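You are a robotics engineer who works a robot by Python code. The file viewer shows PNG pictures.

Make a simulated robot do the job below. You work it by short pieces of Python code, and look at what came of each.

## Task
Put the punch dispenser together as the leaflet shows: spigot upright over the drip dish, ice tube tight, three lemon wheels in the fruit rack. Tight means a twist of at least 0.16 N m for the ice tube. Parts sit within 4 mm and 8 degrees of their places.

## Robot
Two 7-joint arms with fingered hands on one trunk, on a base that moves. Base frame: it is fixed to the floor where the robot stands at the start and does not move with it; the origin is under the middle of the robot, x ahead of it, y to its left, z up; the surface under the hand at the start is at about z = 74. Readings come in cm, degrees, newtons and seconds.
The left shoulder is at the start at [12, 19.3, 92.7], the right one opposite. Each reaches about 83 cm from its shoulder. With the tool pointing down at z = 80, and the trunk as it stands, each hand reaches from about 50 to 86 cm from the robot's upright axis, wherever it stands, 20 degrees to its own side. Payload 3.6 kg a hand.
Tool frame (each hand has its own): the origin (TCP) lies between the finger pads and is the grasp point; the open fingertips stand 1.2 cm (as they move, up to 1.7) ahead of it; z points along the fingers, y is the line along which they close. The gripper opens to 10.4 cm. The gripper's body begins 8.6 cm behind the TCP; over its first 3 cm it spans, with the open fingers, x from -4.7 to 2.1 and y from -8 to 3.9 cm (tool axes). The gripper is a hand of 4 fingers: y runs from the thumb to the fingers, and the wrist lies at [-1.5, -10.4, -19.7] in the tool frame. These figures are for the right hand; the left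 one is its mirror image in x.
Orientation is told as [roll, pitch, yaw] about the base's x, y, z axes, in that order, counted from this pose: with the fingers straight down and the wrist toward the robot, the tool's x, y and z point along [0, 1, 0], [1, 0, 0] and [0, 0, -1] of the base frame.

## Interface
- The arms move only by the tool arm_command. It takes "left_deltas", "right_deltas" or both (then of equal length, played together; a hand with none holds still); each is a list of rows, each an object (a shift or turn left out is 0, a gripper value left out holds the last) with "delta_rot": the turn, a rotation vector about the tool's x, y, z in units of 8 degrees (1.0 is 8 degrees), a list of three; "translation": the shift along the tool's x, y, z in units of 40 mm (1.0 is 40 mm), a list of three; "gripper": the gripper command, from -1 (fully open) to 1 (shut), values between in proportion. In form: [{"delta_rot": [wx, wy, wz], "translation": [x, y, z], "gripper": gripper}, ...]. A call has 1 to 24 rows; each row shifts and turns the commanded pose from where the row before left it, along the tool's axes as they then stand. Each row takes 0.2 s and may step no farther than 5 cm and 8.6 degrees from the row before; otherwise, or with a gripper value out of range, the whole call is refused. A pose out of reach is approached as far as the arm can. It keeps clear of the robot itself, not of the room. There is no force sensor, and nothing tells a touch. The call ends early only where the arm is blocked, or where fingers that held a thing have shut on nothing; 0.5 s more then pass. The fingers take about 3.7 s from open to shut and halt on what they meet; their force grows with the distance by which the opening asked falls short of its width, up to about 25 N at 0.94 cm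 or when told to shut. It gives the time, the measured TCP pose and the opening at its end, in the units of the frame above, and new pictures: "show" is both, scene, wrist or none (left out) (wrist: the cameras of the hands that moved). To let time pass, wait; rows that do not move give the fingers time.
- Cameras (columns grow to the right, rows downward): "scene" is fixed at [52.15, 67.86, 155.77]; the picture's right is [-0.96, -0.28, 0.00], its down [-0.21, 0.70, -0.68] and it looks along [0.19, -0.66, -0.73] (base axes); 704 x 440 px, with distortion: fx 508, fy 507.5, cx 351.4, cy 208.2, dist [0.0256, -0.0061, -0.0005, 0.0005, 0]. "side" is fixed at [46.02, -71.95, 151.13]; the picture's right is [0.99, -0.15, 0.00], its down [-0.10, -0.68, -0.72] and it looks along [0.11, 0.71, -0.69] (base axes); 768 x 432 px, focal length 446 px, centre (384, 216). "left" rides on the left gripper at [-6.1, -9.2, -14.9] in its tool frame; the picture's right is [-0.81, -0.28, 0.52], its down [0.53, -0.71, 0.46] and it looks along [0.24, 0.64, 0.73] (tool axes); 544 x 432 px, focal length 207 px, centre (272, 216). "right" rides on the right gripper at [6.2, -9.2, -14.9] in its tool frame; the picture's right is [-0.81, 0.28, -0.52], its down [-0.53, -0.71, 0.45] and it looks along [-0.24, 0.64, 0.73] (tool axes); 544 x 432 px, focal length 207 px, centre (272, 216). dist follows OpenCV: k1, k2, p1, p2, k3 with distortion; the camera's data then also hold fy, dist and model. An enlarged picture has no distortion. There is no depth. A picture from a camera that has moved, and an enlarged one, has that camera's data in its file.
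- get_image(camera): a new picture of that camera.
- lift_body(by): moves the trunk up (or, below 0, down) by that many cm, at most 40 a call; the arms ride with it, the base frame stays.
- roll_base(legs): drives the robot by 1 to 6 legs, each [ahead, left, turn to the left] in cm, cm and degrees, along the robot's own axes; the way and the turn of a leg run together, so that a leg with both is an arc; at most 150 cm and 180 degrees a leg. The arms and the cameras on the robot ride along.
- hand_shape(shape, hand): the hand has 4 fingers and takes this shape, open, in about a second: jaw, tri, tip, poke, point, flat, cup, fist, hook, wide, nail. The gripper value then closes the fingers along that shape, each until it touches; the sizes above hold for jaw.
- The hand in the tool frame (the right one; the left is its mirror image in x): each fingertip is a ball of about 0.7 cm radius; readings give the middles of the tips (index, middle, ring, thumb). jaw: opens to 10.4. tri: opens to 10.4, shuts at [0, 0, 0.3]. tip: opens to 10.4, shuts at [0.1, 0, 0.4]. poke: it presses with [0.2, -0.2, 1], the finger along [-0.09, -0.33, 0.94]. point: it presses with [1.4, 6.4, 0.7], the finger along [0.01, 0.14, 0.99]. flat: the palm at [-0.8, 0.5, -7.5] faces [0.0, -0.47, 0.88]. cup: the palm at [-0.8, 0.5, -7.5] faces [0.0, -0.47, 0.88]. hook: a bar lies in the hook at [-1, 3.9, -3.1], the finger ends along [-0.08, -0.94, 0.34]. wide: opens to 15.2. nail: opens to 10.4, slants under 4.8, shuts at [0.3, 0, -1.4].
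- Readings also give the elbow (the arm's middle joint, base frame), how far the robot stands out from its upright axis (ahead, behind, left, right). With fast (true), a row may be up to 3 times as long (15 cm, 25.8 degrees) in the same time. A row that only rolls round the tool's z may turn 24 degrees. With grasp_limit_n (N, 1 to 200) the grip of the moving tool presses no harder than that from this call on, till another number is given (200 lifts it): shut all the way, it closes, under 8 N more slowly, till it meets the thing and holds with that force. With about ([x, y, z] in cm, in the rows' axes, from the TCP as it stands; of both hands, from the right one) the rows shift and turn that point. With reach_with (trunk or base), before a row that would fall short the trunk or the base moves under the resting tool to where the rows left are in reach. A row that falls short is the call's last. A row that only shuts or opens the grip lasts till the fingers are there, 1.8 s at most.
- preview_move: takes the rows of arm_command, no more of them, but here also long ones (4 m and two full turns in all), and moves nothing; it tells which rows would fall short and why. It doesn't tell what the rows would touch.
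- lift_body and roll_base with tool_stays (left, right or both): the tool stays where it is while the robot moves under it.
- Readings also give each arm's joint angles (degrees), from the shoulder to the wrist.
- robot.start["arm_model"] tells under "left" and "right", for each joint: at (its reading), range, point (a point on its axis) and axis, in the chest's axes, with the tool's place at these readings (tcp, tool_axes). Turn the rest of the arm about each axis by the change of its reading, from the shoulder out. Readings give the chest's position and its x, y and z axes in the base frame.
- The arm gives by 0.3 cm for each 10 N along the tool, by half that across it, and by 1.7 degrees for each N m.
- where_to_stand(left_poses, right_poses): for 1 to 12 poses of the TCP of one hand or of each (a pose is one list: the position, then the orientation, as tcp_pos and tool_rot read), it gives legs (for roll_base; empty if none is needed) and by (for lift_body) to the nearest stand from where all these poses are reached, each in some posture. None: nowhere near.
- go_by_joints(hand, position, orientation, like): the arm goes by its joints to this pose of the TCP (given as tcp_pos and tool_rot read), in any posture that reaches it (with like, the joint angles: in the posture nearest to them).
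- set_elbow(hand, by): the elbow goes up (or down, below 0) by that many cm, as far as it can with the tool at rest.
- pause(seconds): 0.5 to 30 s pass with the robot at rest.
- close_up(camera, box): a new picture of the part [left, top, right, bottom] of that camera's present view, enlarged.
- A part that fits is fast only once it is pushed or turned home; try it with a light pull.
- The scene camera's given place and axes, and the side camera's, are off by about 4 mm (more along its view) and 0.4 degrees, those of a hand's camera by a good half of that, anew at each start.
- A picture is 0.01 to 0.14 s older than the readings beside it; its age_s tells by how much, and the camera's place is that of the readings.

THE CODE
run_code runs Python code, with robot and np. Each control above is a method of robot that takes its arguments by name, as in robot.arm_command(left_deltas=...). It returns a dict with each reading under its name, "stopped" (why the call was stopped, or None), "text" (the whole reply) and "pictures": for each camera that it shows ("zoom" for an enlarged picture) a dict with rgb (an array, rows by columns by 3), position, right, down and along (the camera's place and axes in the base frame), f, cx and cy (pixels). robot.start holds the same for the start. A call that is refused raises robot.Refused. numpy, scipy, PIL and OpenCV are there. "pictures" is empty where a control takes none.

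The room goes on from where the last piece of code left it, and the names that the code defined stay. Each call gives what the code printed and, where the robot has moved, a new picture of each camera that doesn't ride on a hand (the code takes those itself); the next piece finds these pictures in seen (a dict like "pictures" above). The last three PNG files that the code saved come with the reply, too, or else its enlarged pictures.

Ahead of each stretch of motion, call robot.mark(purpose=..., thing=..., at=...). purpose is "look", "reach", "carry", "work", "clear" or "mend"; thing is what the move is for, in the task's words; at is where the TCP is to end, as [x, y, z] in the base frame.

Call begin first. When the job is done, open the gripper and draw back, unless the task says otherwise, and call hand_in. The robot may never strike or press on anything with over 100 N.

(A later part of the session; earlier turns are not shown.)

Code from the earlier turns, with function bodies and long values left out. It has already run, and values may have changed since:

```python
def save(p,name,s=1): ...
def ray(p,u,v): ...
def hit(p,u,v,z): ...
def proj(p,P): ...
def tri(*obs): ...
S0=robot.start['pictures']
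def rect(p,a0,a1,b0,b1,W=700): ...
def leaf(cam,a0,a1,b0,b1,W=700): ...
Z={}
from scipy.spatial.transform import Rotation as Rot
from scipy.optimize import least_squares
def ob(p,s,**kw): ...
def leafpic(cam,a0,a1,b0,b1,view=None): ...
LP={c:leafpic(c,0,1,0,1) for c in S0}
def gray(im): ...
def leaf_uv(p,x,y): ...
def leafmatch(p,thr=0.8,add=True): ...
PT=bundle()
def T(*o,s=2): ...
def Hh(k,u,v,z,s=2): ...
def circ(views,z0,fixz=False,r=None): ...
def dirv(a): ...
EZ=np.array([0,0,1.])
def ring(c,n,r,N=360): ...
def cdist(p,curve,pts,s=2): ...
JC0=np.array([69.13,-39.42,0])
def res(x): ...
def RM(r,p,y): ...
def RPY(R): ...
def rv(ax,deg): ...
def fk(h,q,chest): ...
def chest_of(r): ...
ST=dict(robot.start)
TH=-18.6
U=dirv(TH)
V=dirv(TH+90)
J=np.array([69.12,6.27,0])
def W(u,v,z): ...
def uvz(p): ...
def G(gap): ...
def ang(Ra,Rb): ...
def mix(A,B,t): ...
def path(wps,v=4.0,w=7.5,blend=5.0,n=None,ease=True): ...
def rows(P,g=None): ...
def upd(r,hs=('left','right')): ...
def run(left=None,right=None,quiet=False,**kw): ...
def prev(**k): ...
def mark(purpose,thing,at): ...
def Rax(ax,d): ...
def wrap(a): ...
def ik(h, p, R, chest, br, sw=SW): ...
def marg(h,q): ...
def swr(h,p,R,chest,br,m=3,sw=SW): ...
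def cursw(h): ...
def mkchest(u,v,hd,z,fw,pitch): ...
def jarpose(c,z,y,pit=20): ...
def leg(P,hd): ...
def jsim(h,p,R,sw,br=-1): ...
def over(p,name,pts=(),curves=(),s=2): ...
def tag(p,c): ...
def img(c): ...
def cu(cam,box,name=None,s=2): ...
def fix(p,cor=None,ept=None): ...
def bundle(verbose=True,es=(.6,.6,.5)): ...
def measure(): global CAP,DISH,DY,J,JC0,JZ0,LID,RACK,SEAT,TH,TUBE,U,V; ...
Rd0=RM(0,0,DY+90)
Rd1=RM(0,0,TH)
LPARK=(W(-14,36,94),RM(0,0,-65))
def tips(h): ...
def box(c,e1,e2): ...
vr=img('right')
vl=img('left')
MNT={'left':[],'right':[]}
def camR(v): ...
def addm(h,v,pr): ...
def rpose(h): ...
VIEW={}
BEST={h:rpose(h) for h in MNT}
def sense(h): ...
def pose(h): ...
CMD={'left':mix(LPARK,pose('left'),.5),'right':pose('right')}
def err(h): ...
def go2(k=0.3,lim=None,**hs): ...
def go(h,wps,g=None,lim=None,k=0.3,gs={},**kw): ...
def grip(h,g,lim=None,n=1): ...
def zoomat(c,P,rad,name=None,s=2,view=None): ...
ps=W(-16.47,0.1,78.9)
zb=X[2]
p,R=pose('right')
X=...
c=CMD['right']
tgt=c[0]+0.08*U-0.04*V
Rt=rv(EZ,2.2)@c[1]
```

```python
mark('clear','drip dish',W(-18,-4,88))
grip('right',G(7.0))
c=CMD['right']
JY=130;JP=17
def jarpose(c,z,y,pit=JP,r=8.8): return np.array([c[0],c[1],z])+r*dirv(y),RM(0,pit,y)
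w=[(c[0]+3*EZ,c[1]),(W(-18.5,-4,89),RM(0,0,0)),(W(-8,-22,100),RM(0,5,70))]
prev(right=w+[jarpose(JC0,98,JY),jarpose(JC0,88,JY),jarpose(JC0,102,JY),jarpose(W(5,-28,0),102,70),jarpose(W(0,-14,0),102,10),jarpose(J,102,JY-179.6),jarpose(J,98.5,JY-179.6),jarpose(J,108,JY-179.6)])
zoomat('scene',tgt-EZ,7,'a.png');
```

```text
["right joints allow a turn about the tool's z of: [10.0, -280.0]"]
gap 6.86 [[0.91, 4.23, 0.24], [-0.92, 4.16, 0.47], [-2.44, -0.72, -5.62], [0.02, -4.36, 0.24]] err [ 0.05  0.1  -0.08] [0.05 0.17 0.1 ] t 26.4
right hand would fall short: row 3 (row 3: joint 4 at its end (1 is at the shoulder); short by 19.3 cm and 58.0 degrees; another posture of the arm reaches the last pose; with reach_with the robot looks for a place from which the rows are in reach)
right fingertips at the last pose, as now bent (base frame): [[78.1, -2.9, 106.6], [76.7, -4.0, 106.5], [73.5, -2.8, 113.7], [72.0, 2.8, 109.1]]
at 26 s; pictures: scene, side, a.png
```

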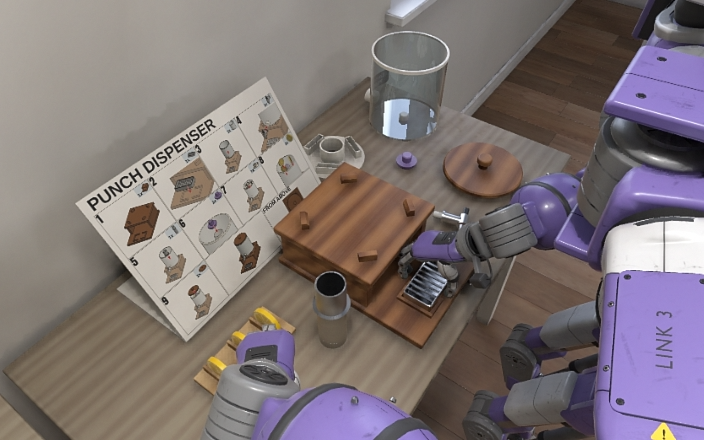

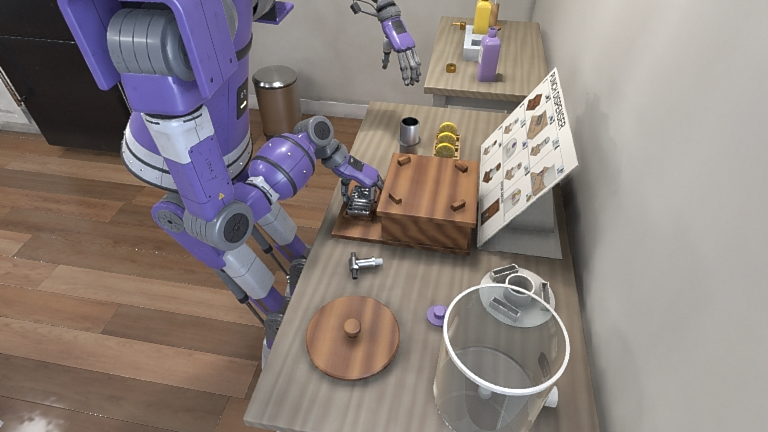

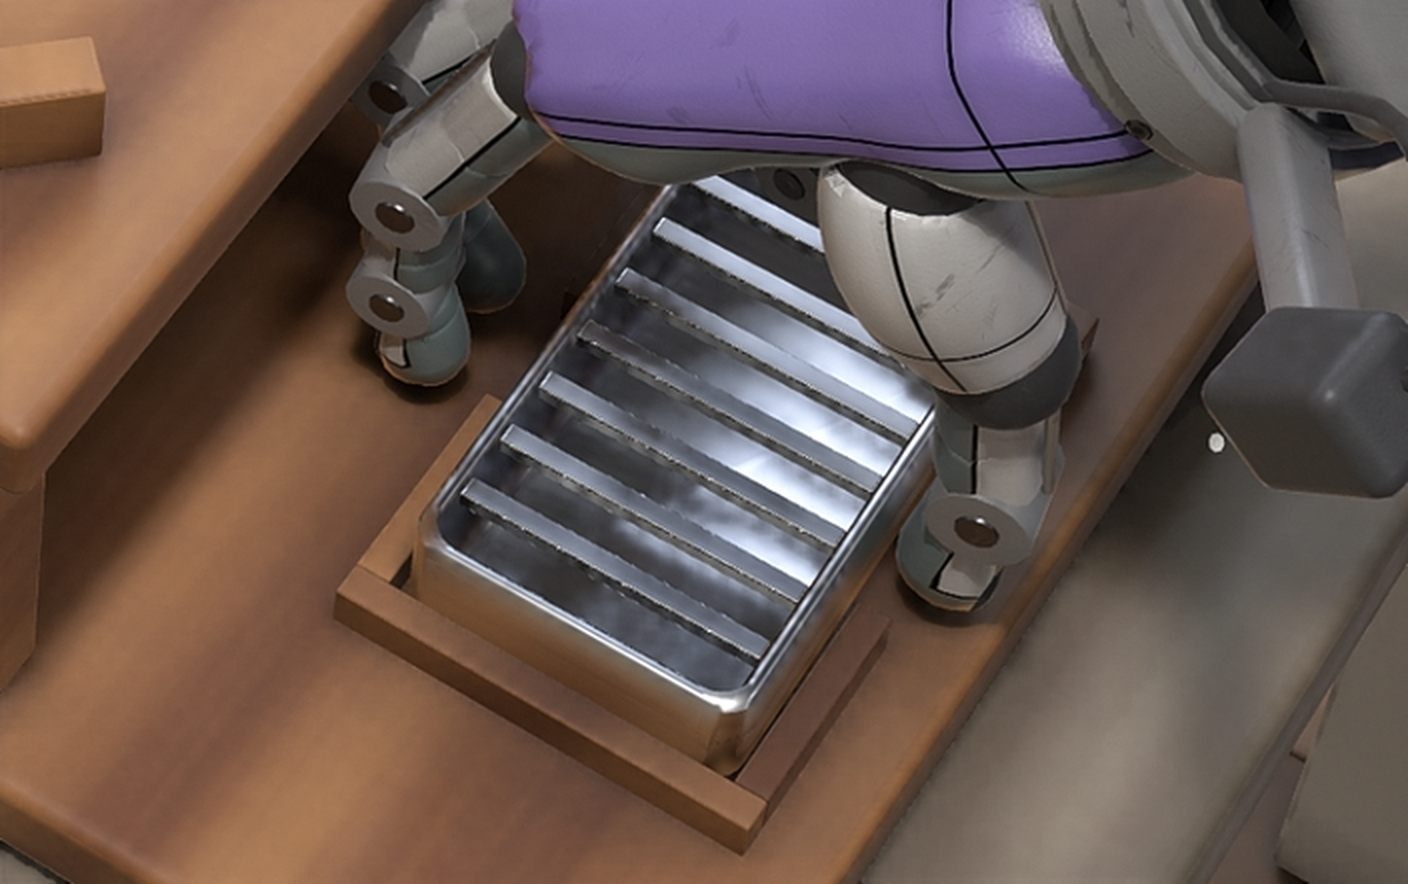

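```python
w=[(c[0]+0.8*EZ-0.6*U,c[1]),(c[0]+2.6*EZ-1.0*U,c[1]),(W(-19,-7,83),RM(0,0,5)),(W(-15,-18,88),RM(0,0,50)),(W(-2,-27,98),RM(0,10,100))]
jw=[jarpose(JC0,98,JY),jarpose(JC0,88,JY),jarpose(JC0,102,JY),jarpose(W(5,-28,0),102,70),jarpose(W(0,-14,0),102,10),jarpose(J,102,JY-179.6),jarpose(J,98.5,JY-179.6),jarpose(J,108,JY-179.6)]
prev(right=w+jw)
C=chest_of(ST)
for p,R in w+jw: print(uvz(p),swr('right',p,R,C,-1),ik('right',p,R,C,-1,[30,60,90])[0][:,3:].round().tolist())
```

```text
every row is in reach
right fingertips at the last pose, as now bent (base frame): [[78.1, -2.9, 106.6], [76.7, -4.0, 106.5], [73.5, -2.8, 113.7], [72.0, 2.8, 109.1]]
[-17.01  -0.    78.18] -20..115 [[111.0, -17.0, -96.0, 84.0], [111.0, 3.0, -99.0, 110.0], [111.0, 21.0, -93.0, 135.0]]
[-17.41  -0.    79.98] -20..115 [[114.0, -16.0, -99.0, 84.0], [114.0, 4.0, -102.0, 110.0], [114.0, 23.0, -96.0, 135.0]]
[-19.  -7.  83.] -20..110 [[134.0, -13.0, -84.0, 56.0], [134.0, -5.0, -88.0, 84.0], [134.0, 4.0, -88.0, 112.0]]
[-15. -18.  88.] -10..120 [[136.0, 49.0, -87.0, -36.0], [136.0, 53.0, -64.0, -18.0], [136.0, 48.0, -42.0, 5.0]]
[ -2. -27.  98.] 50..125 [[102.0, 72.0, -125.0, -76.0], [102.0, 91.0, -101.0, -72.0], [102.0, 109.0, -78.0, -77.0]]
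[  7.1  -38.55  98.  ] 65..130 [[72.0, 49.0, -131.0, -135.0], [72.0, 78.0, -115.0, -125.0], [72.0, 102.0, -97.0, -125.0]]
[  7.1  -38.55  88.  ] 50..135 [[63.0, 41.0, -118.0, -143.0], [63.0, 70.0, -105.0, -133.0], [63.0, 96.0, -89.0, -131.0]]
[  7.1  -38.55 102.  ] 75..130 [[73.0, 53.0, -135.0, -132.0], [73.0, 82.0, -118.0, -123.0], [73.0, 105.0, -100.0, -124.0]]
[  5.2 -19.2 102. ] 40..135 [[93.0, 58.0, -116.0, -46.0], [93.0, 80.0, -95.0, -38.0], [93.0, 100.0, -72.0, -38.0]]
[  7.72  -9.77 102.  ] 25..140 [[93.0, 34.0, -109.0, 14.0], [93.0, 57.0, -93.0, 30.0], [93.0, 76.0, -73.0, 39.0]]
[  7.55  -4.52 102.  ] 60..140 [[86.0, 14.0, -122.0, 72.0], [86.0, 45.0, -111.0, 93.0], [86.0, 69.0, -94.0, 104.0]]
[ 7.55 -4.52 98.5 ] 55..140 [[86.0, 13.0, -118.0, 73.0], [86.0, 43.0, -108.0, 93.0], [86.0, 66.0, -91.0, 105.0]]
[  7.55  -4.52 108.  ] 70..140 [[86.0, 16.0, -129.0, 71.0], [86.0, 49.0, -117.0, 92.0], [86.0, 74.0, -98.0, 103.0]]
at 26 s; pictures: scene, side
```

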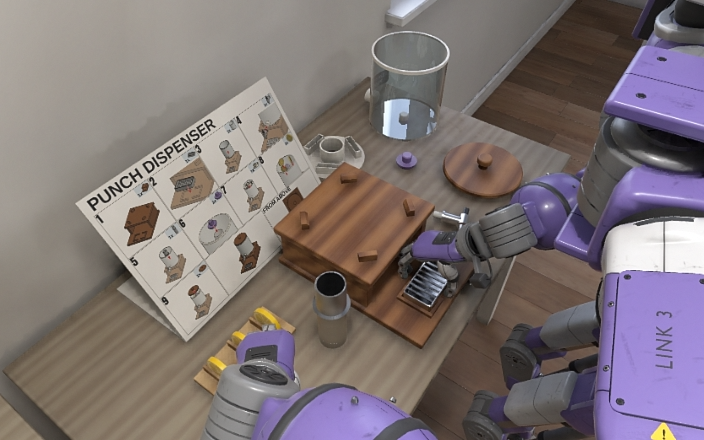

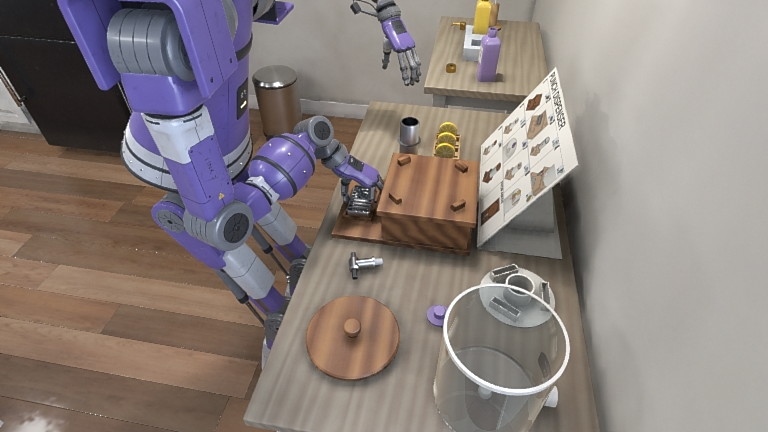

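```python
JY=125
P=path([CMD['right']]+w[:2],v=1.2,blend=.5,ease=False);P+=path(w[1:],blend=6)[1:]
go2(right=dict(P=P))
mark('reach','jar',jarpose(JC0,88,JY)[0])
upd(robot.hand_shape(shape='jaw',hand='right'),[])
go('right',[jarpose(JC0,97,JY)],g=G(3.6),lim=200,n=10)
print(ST['right_fingertips'])
p,R=pose('right')
Z['sc_h']=zoomat('scene',p+4*EZ,9,'a.png');Z['si_h']=zoomat('side',p+4*EZ,9,'b.png');Z['r_h']=zoomat('right',p+2*EZ,10,'c.png')
```

```text
["right joints allow a turn about the tool's z of: [150.0, -130.0]"]
right [ 58.79 -18.64  97.95] uvz [ -1.81 -26.86  97.95] [  0.02  10.1  100.2 ] gap 6.84 err [ 0.23  0.07 -0.05] [-0.1  0.   0.2] 
  q [81.3, 53.4, -65.0, 102.3, 100.7, -88.1, -73.6] elb [-19.78 -49.89 116.98] rows 21 t 31.0
["right joints allow a turn about the tool's z of: [210.0, -70.0]"]
right [ 64.43 -32.1   96.96] uvz [  7.86 -37.81  96.96] [  0.28  17.13 124.95] gap 3.51 err [ 0.34 -0.01 -0.04] [-0.26  0.14 -0.13] 
  q [88.8, 45.1, -67.7, 69.8, 91.3, -102.9, -119.8] elb [-15.8  -46.83 118.38] rows 10 t 34.5
[[0.65, 2.46, 0.37], [-1.08, 2.48, 0.35], [-2.64, 2.56, -0.05], [-0.02, -2.6, 0.25]]
at 34 s; pictures: scene, side, a.png, b.png, c.png
```

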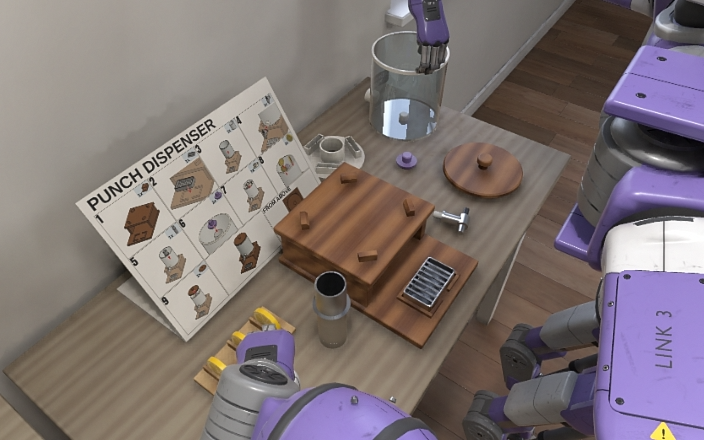

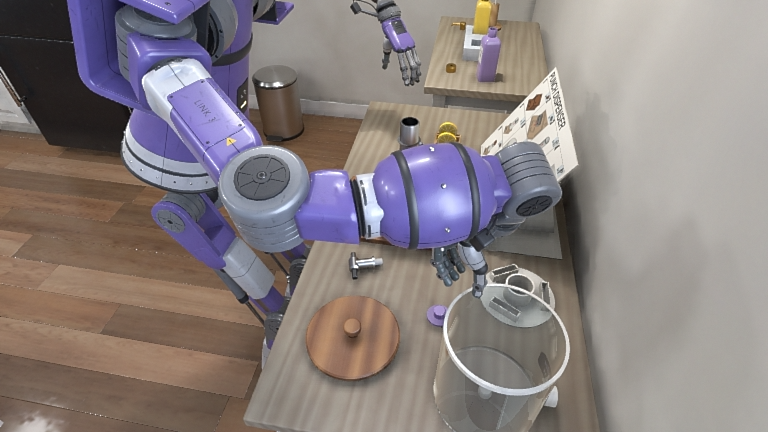

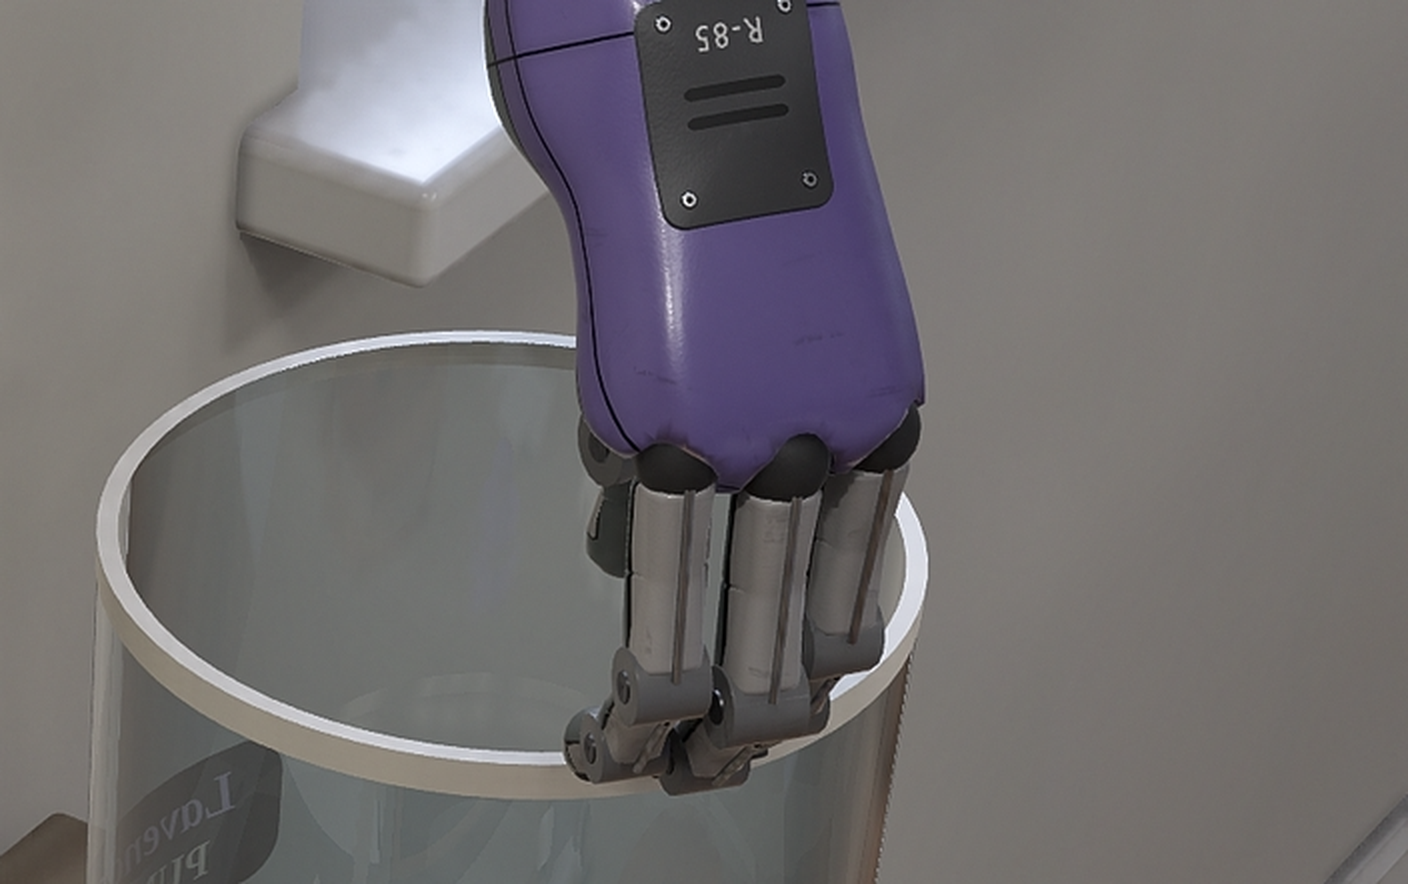

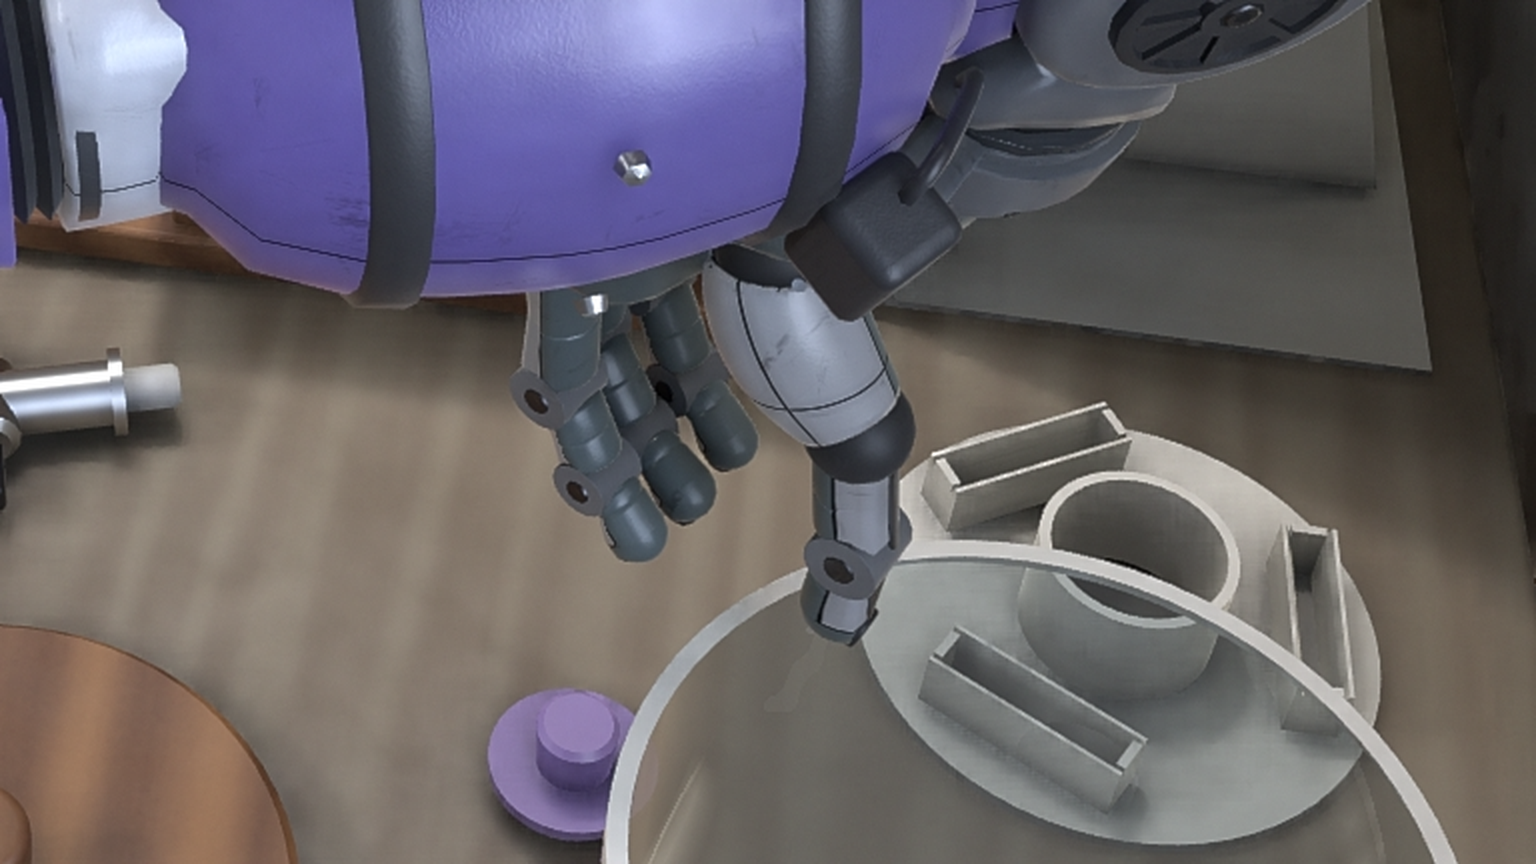

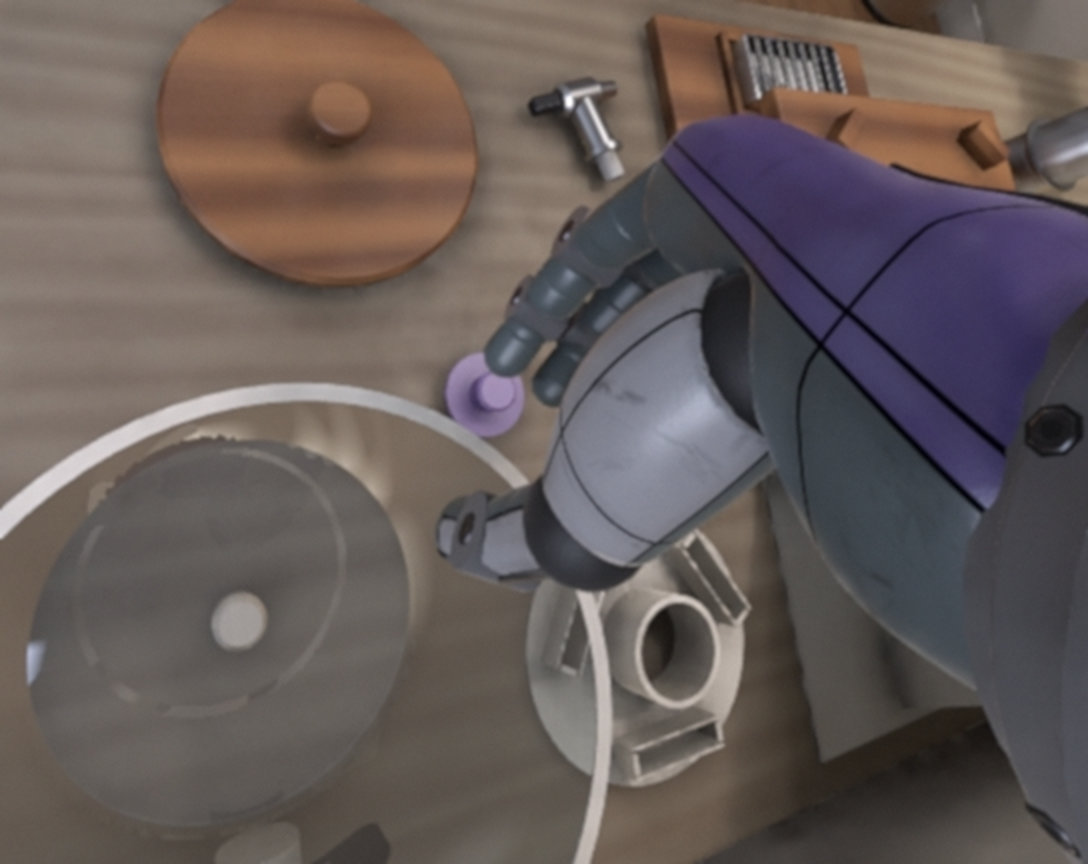

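```python
p,R=pose('right')
for n,o in dict(pip=[('sc_h',627,685),('si_h',536,400),('r_h',568,231)],dip=[('sc_h',590,747),('si_h',577,491),('r_h',518,296)],tip=[('sc_h',597,452),('si_h',838,570),('r_h',467,530)],tmcp=[('si_h',861,429),('r_h',590,522)]).items():
    X,e=T(*o);print(n,R.T@(X-p),e)
print('mcp ball r',53/2*((X-fix(Z['si_h'])['position'])@Z['si_h']['along'])/Z['si_h']['f'])
# open left hand
pl,Rl=np.array(robot.start['right_tcp_pos']),RM(*robot.start['right_tool_rot'])
def onplane(k,u,v,p0,n,s=2):
    o,d=ray(fix(Z[k] if isinstance(k,str) else k),u/s,v/s);return o+d*((p0-o)@n)/(d@n)
for n,(u,v,x) in dict(tip=(654,697,-1.1),tmcp=(683,568,0.2),rpip=(1087,652,-4.2),rdip=(1099,734,-3.8),rmcp=(985,520,-3.5)).items(): print(n,Rl.T@(onplane('si_rh',u,v,pl+x*Rl[:,0],Rl[:,0])-pl))
print('stud',T(('sc_port',911,572),('si_port',313,345),('r_h',238,621)))
print('knob',T(('si_lid',746,332),('r_h',341,108)))
print([np.linalg.norm((Hh('r_h',u,v,JZ0)-JC0)[:2]) for u,v in[(310,382),(310,403),(612,720),(597,720)]])
```

```text
pip [-0.35  4.56 -2.16] [2.85, 1.12, 1.77]
dip [-0.48  3.91  0.37] [2.71, 1.09, 1.67]
tip [ 0.07 -3.2  -0.92] [0.81, 0.4, 0.52]
tmcp [ 0.3  -3.92 -5.3 ] [0.04, 0.04]
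mcp ball r 1.063874254628883
tip [-1.1  -5.17 -2.28]
tmcp [ 0.2  -4.19 -5.24]
rpip [-4.2   5.23 -4.77]
rdip [-3.8   5.9  -1.87]
rmcp [-3.5   2.61 -8.36]
stud (array([ 69.05, -39.4 ,  75.89]), [0.12, 0.11, 0.21])
knob (array([ 47.32, -25.15,  78.96]), [0.1, 0.1])
[np.float64(9.069121363489405), np.float64(8.495291523512769), np.float64(8.860832895355589), np.float64(8.351513688150687)]
at 34 s; pictures: none, as the robot has not moved
```

```python
X=onplane('si_h',752,245,p+0.3*R[:,0],R[:,0]);print('cmc',R.T@(X-p))
JP=11
CMD['right']=mix(CMD['right'],pose('right'),.5)
go('right',[jarpose(JC0,92.5,JY,JP,8.5),jarpose(JC0,88.5,JY,JP,8.5),jarpose(JC0,87.2,JY,JP,8.75)],v=2,blend=1.5)
zoomat('right',pose('right')[0]+2*EZ,11,'c.png')
grip('right',1,lim=200)
p,R=pose('right')
Z['sc_j1']=zoomat('scene',JC0+85*EZ,14,'a.png');Z['si_j1']=zoomat('side',JC0+89*EZ,14,'b.png');Z['r_j1']=img('right');save(Z['r_j1'],'c.png',2)
```

```text
cmc [ 0.3  -1.69 -9.  ]
["right joints allow a turn about the tool's z of: [350.0, -60.0]"]
right [ 64.18 -32.15  87.15] uvz [  7.64 -37.93  87.15] [ -0.26  10.93 125.09] gap 3.51 err [ 0.07 -0.01 -0.05] [ 0.2  -0.17  0.14] 
  q [82.5, 37.1, -70.3, 50.2, 91.0, -97.0, -133.4] elb [-14.31 -43.36 115.04] rows 7 t 36.2
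["right joints allow a turn about the tool's z of: [350.0, -60.0]"]
gap 0.02 [[0.31, 0.77, 0.29], [-1.13, 0.77, 0.32], [-2.76, 0.28, 0.0], [-0.07, -0.41, 0.31]] err [-0.03 -0.03 -0.03] [0.22 0.26 0.25] t 38.3
at 38 s; pictures: scene, side, a.png, b.png, c.png
```

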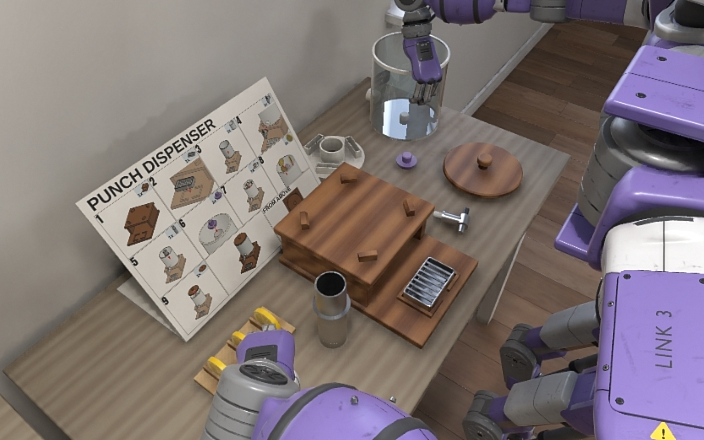

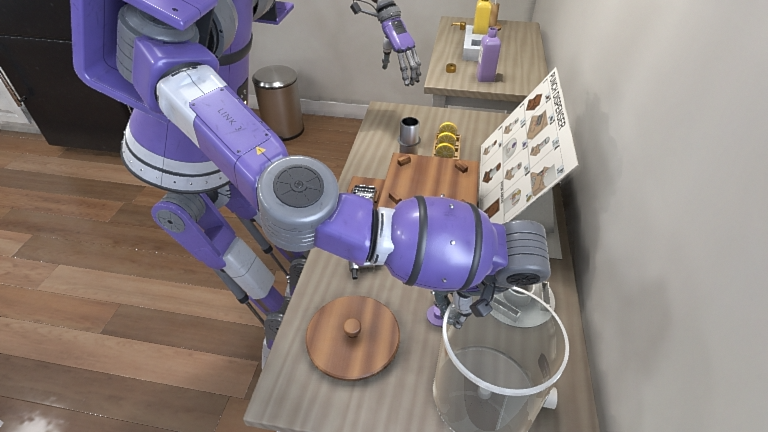

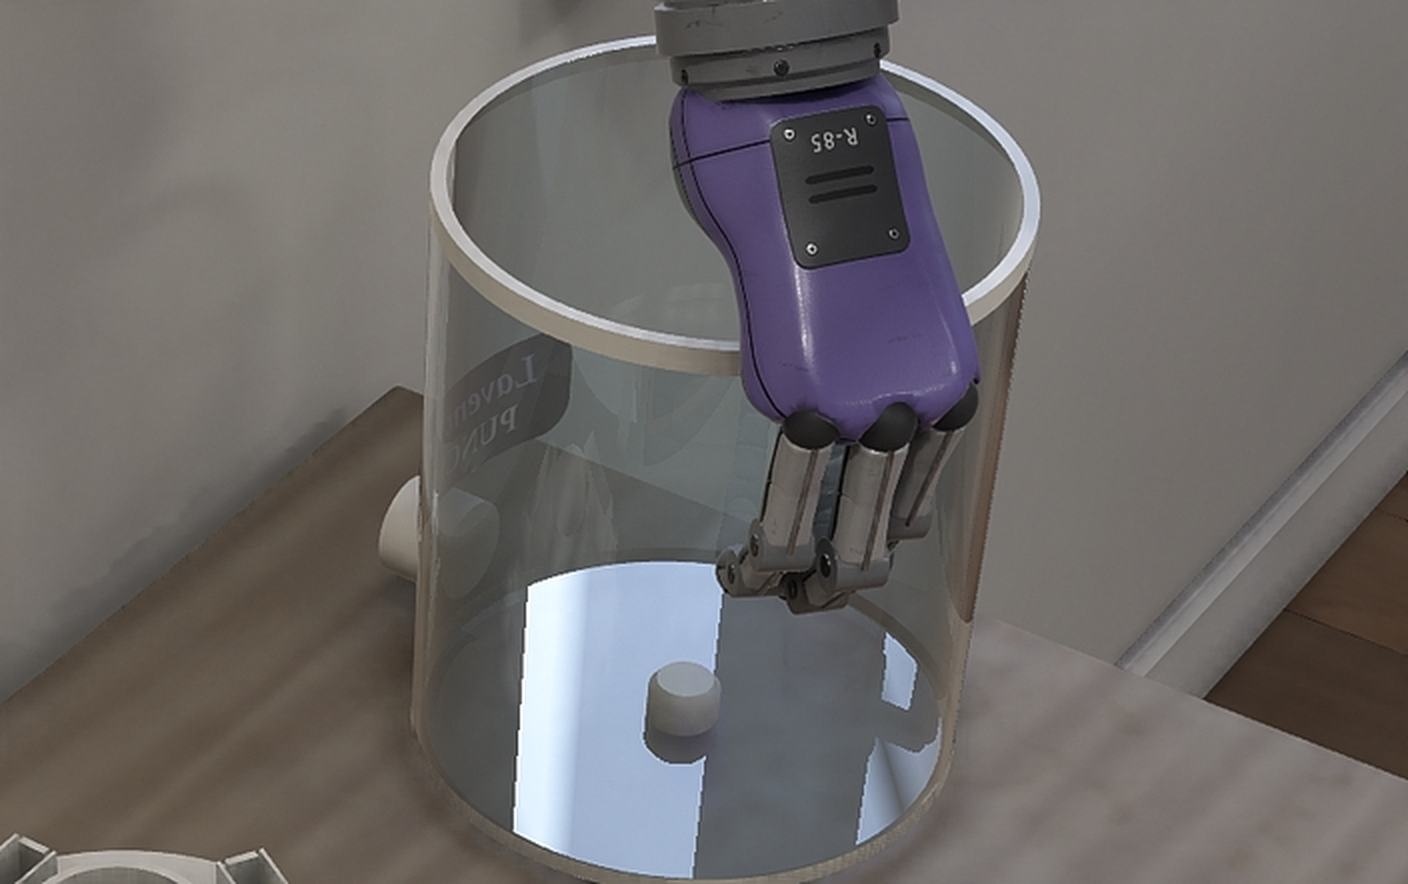

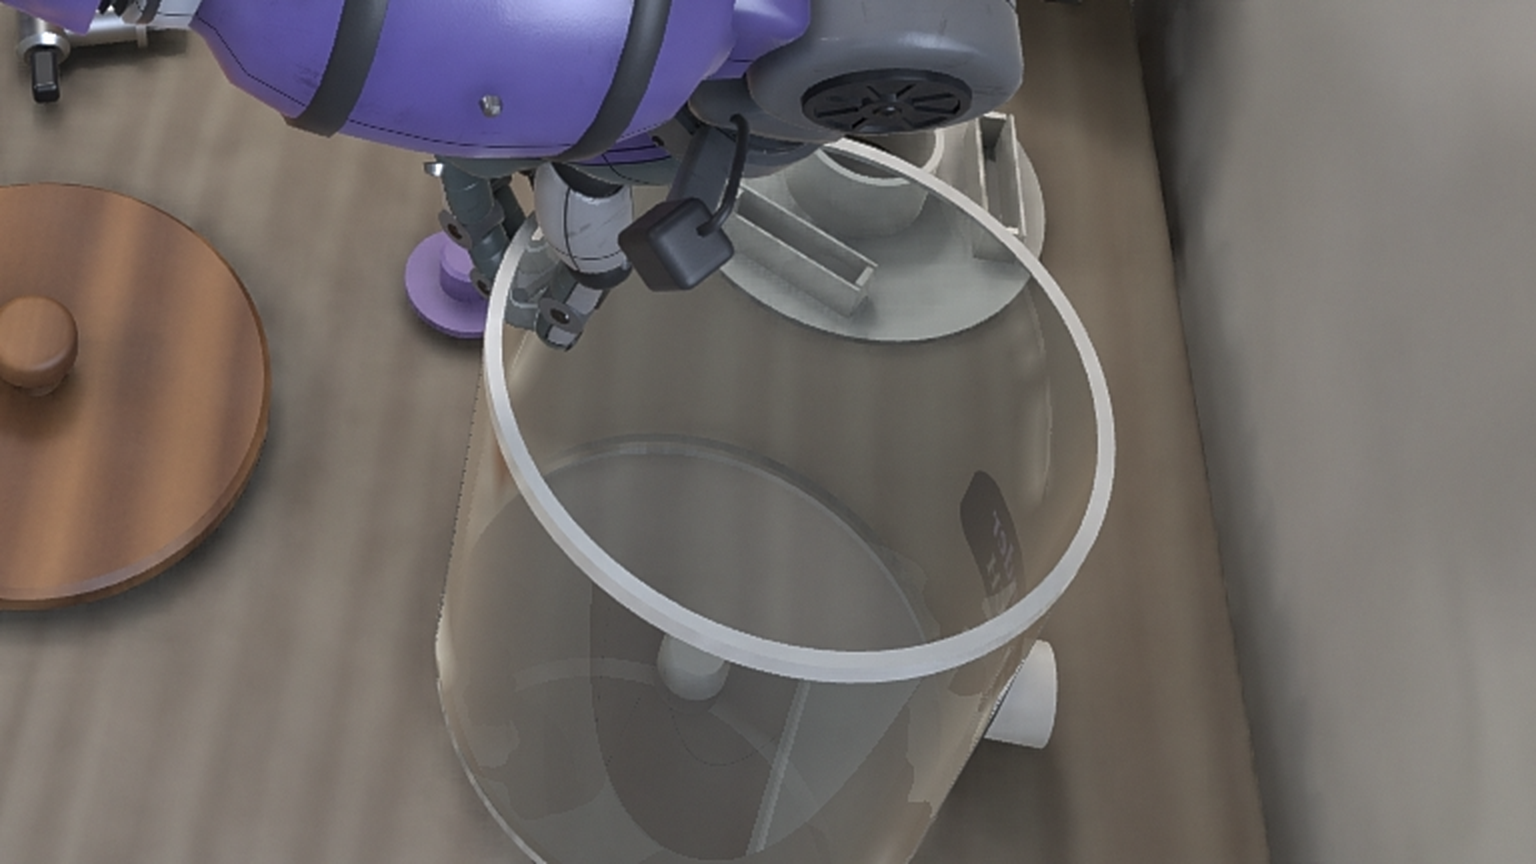

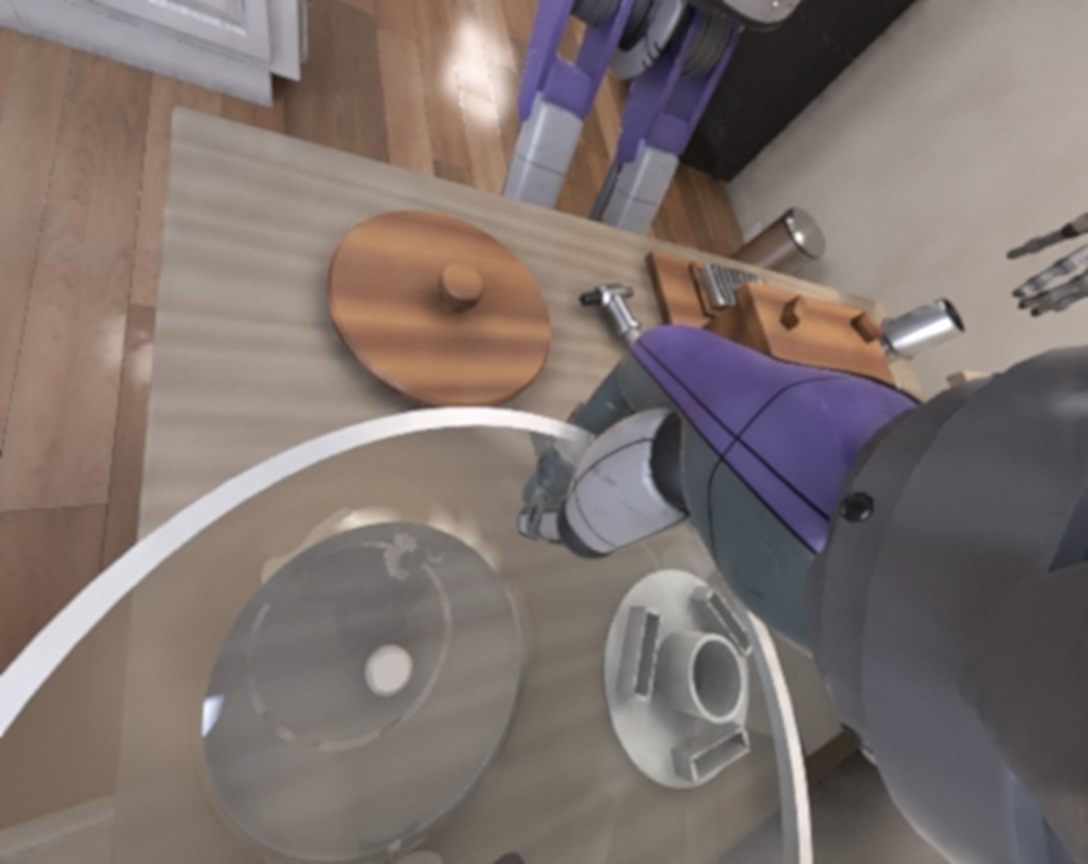

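```python
mark('carry','jar',jarpose(J,97.9,JY-179.6,JP)[0])
JG=pose('right')
c=CMD['right'];go('right',[(c[0]+3.5*EZ,c[1])],v=1.0,k=0)
print(ST['right_fingertips'])
Z['sc_j2']=zoomat('scene',JC0+86*EZ,15,'a.png');Z['si_j2']=zoomat('side',JC0+91*EZ,14,'b.png');Z['r_j2']=img('right');save(Z['r_j2'],'c.png',2)
```

```text
["right joints allow a turn about the tool's z of: [270.0, -60.0]"]
right [ 64.12 -32.32  90.68] uvz [  7.64 -38.12  90.68] [ -0.17  10.5  125.05] gap 0.02 err [-0.01 -0.18 -0.  ] [0.44 0.2  0.03] 
  q [84.6, 39.5, -68.8, 55.1, 92.1, -101.0, -130.0] elb [-14.74 -44.66 116.25] rows 6 t 40.0
[[0.62, 1.06, 0.51], [-1.07, 0.59, 0.32], [-2.66, -0.03, -0.04], [0.25, -0.21, 0.33]]
at 40 s; pictures: scene, side, a.png, b.png, c.png
```

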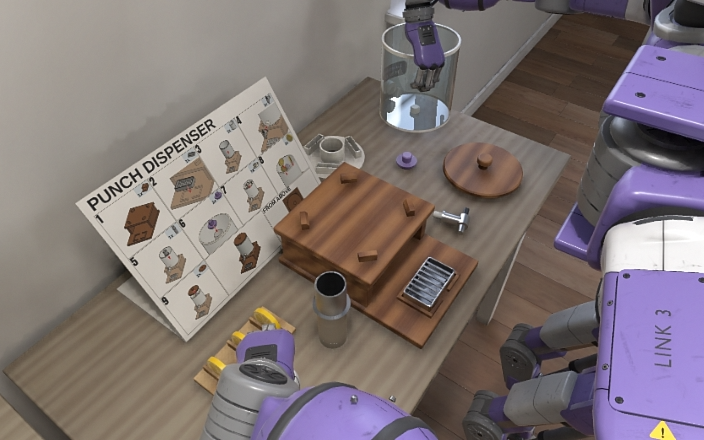

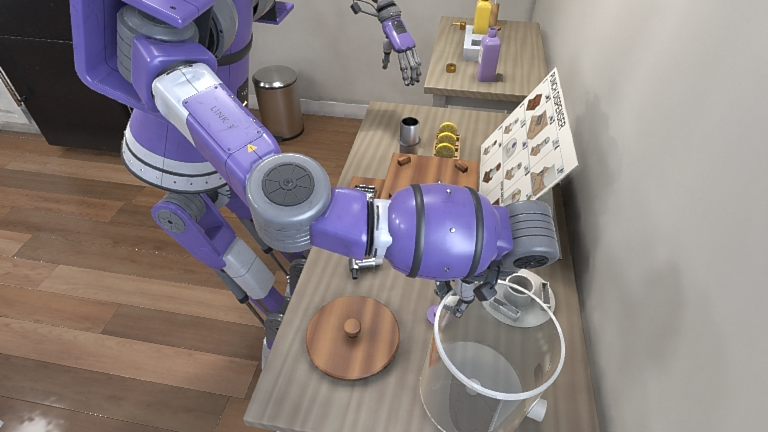

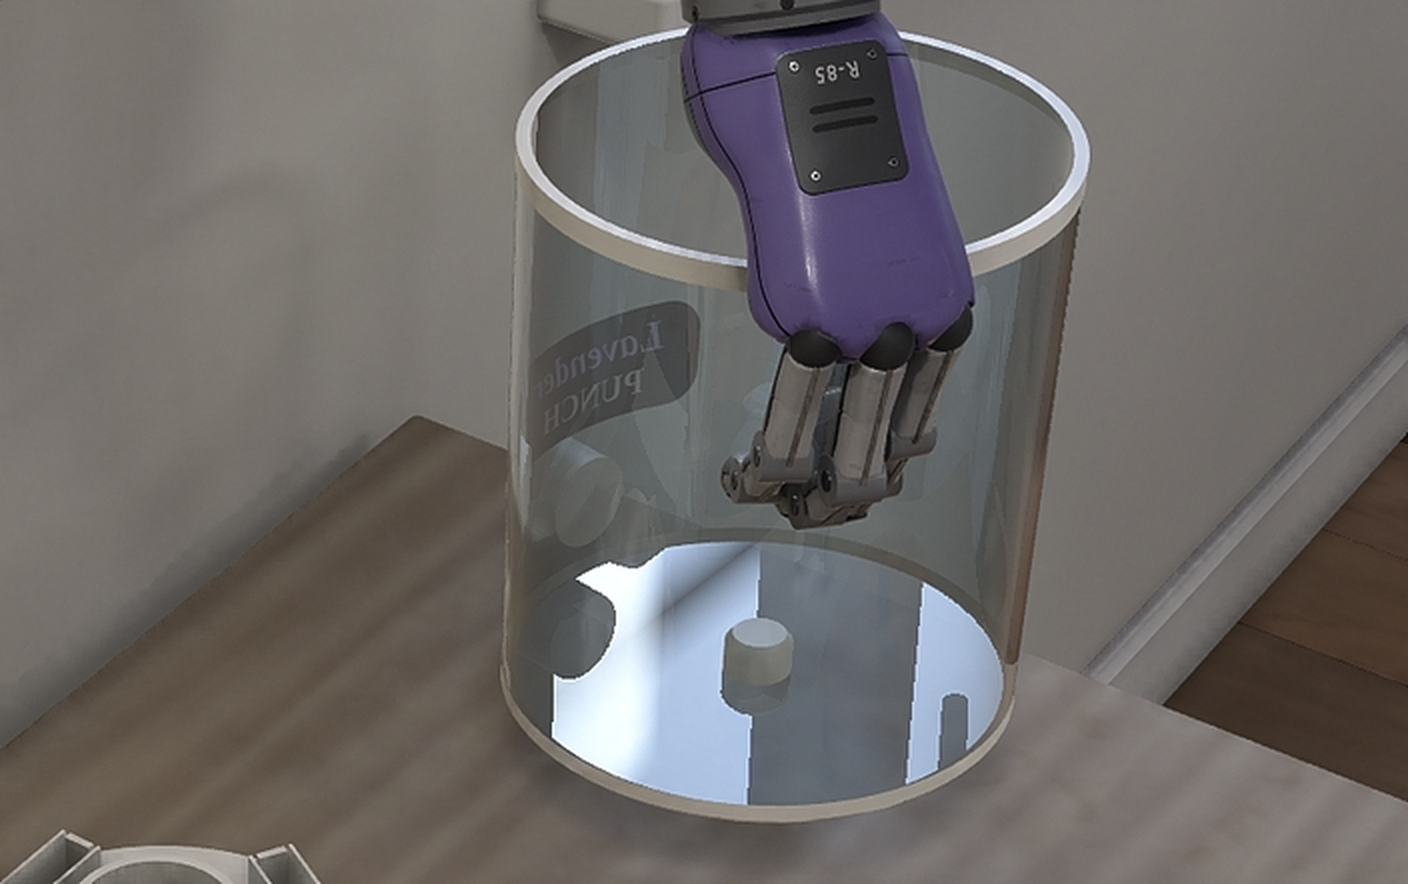

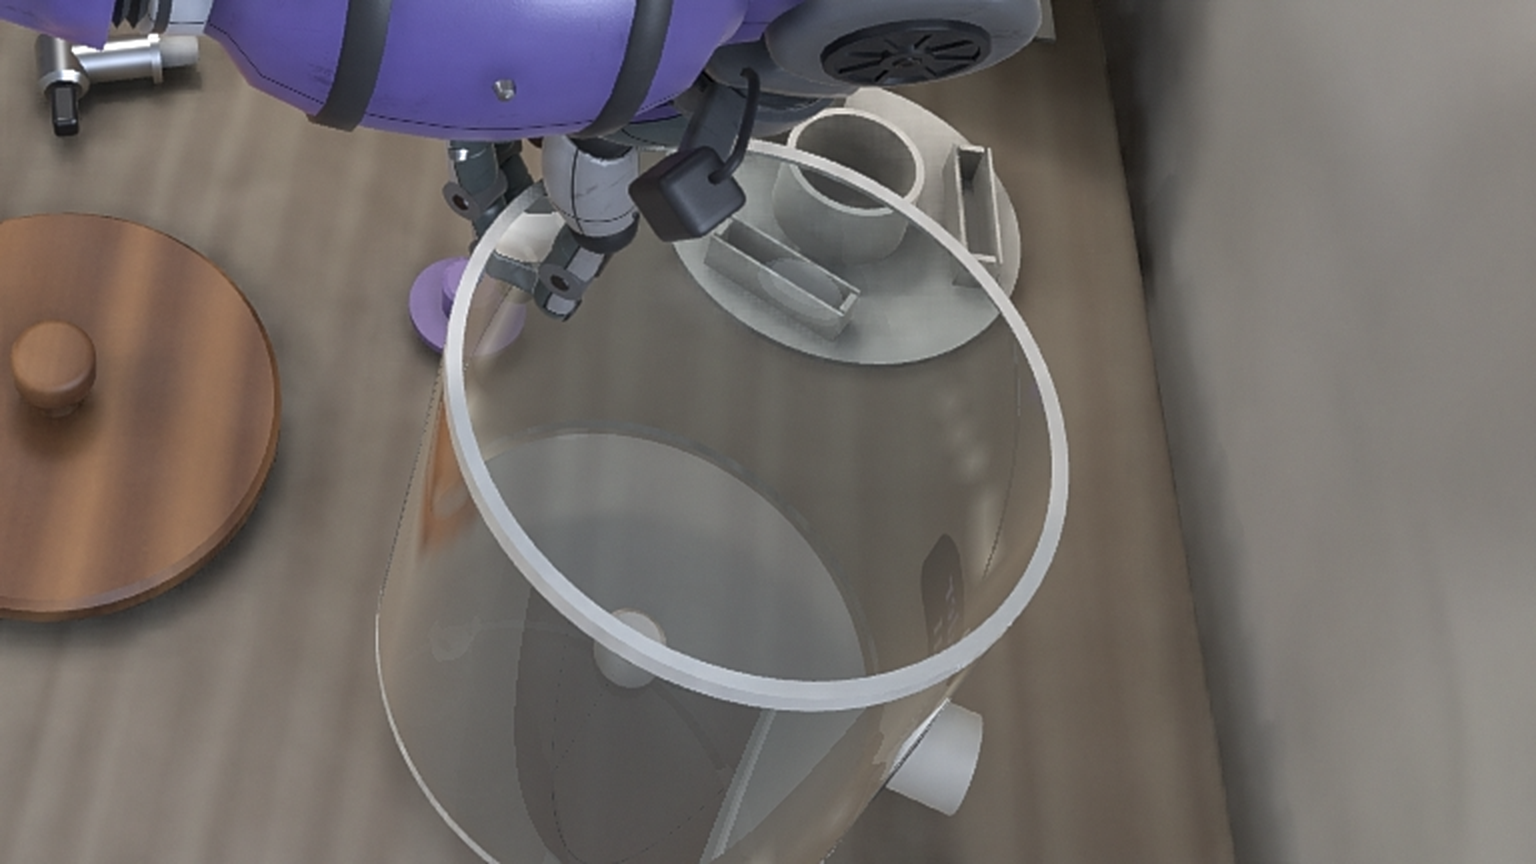

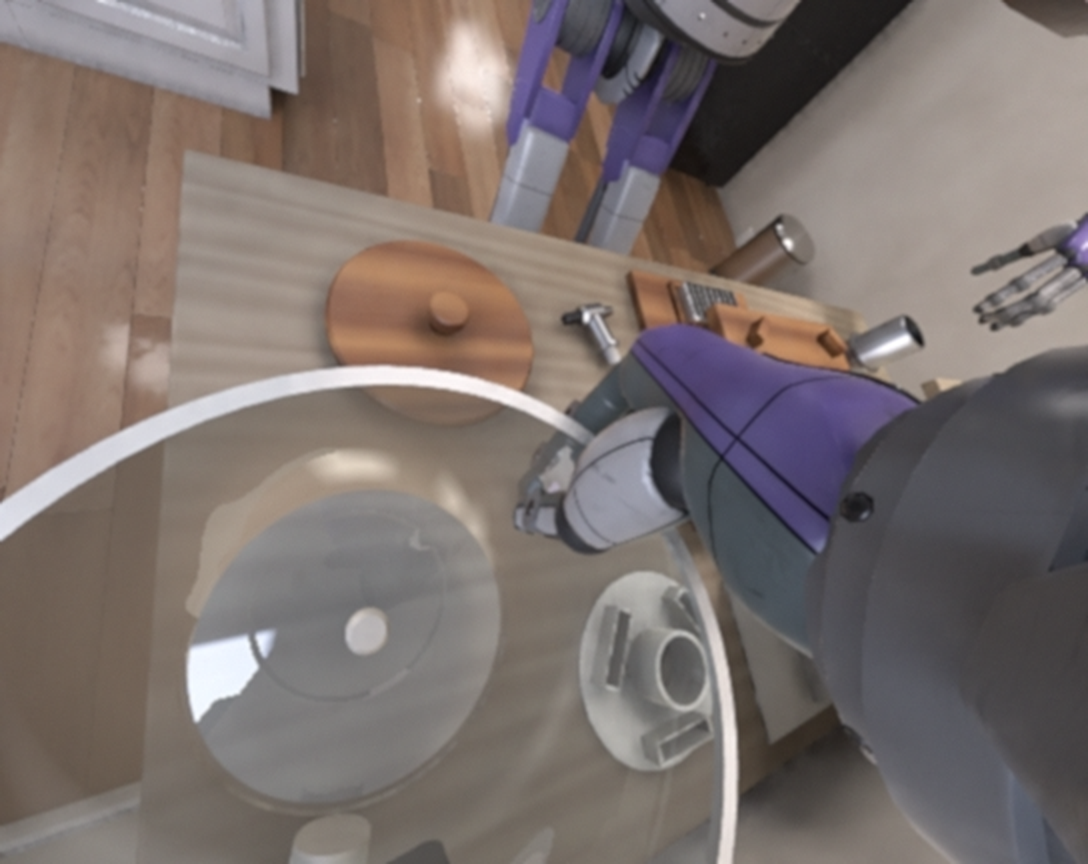

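```python
JH=19.92;SH=1.86;PZ=3.25
def jarfit(rims,studs,ports,x0,inner=[],bots=[]):
    def res(x):
        R=Rot.from_euler('xyz',x[3:],degrees=True).as_matrix();c=x[:3];n=R[:,2];r=[]
        for k,pts in rims: r+=list(cdist(Z[k],ring(c+JH*n,n,9.06),pts))
        for k,pts in inner: r+=list(cdist(Z[k],ring(c+JH*n,n,8.52),pts))
        for k,pts in bots: r+=list(cdist(Z[k],ring(c,n,8.95),pts)*.3)
        for k,uv in studs: r+=list(proj(fix(Z[k]),c+SH*n)[0]*2-uv)
        for k,pts in ports: r+=list(cdist(Z[k],ring(c+PZ*n+11.32*R[:,0],R[:,0],1.7),pts))
        return np.array(r+[1e-3*(x[5]-x0[5])])
    s=least_squares(res,x0,loss='soft_l1',f_scale=2);R=Rot.from_euler('xyz',s.x[3:],degrees=True).as_matrix()
    print('jar',s.x,'uvz',uvz(s.x[:3]),'tilt',np.degrees(np.arccos(R[2,2])),'res',s.fun.round(1));return s.x[:3],R
JAR=jarfit([('sc_j2',[(516,140),(1090,155),(620,45),(980,52)]),('si_j2',[(445,350),(1069,470),(900,194)]),('r_j2',[(375,366),(100,441),(738,790)])],[('sc_j2',(759,632)),('r_j2',(366,630))],[('si_j2',[(982,720),(952,814),(975,775)])],[67,-40,77,0,0,-32],inner=[('si_j2',[(820,681)])])
```

```text
jar [ 66.36 -39.47  76.74   1.77   3.66 -31.82] uvz [ 12.05 -44.16  76.74] tilt 4.070756008749828 res [ 0.9 -2.8 -0.6 -0.8 -0.2 -0.5  2.9  0.6  2.8 -0.8  0.2  4.   0.2  3.1  3.   0.9  0.2 -1.4  0. ]
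at 40 s; pictures: none, as the robot has not moved
```

```python
def rel(A,B): return A[1].T@(B[0]-A[0]),A[1].T@B[1]
def mul(A,B): return A[0]+A[1]@B[0],A[1]@B[1]
def inv(A): return -A[1].T@A[0],A[1].T
Tj=rel(JAR,CMD['right'])
jp=[(W(10.5,-43,82),rv(EZ,-36)),(W(5,-33,89),rv(EZ,-80)),(W(1,-16,89.5),rv(EZ,-145)),(W(0,-1,89),rv(EZ,TH-180)),(W(0,0,87.8),rv(EZ,TH-180))]
w=[mul(x,Tj) for x in jp]
prev(right=w)
P=[mul(x,Tj) for x in path([JAR]+jp,v=2.6,w=6.5,blend=6)];print(len(P))
go2(right=dict(P=P),k=0)
print(ST['right_fingertips'])
Z['sc_j3']=zoomat('scene',J+97*EZ,15,'a.png');Z['si_j3']=zoomat('side',J+96*EZ,15,'b.png');Z['r_j3']=img('right');save(Z['r_j3'],'c.png',2)
```

```text
every row is in reach
right fingertips at the last pose, as now bent (base frame): [[74.6, -0.9, 100.3], [73.2, -1.9, 100.7], [71.7, -2.7, 101.2], [73.4, -0.3, 100.9]]
30
["right joints allow a turn about the tool's z of: [80.0, -160.0]"]
right [ 73.55  -1.07 101.17] uvz [  6.54  -5.49 101.17] [ -0.1   15.07 -41.64] gap 0.02 err [-0.1   0.01 -0.01] [-0.15  0.16  0.19] 
  q [94.5, 14.4, -76.8, 92.8, 54.3, -102.5, 93.8] elb [ -8.52 -31.71 118.49] rows 29 t 46.9
[[0.58, 0.98, 0.39], [-1.07, 0.59, 0.32], [-2.66, -0.03, -0.04], [0.12, -0.38, 0.26]]
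at 47 s; pictures: scene, side, a.png, b.png, c.png
```

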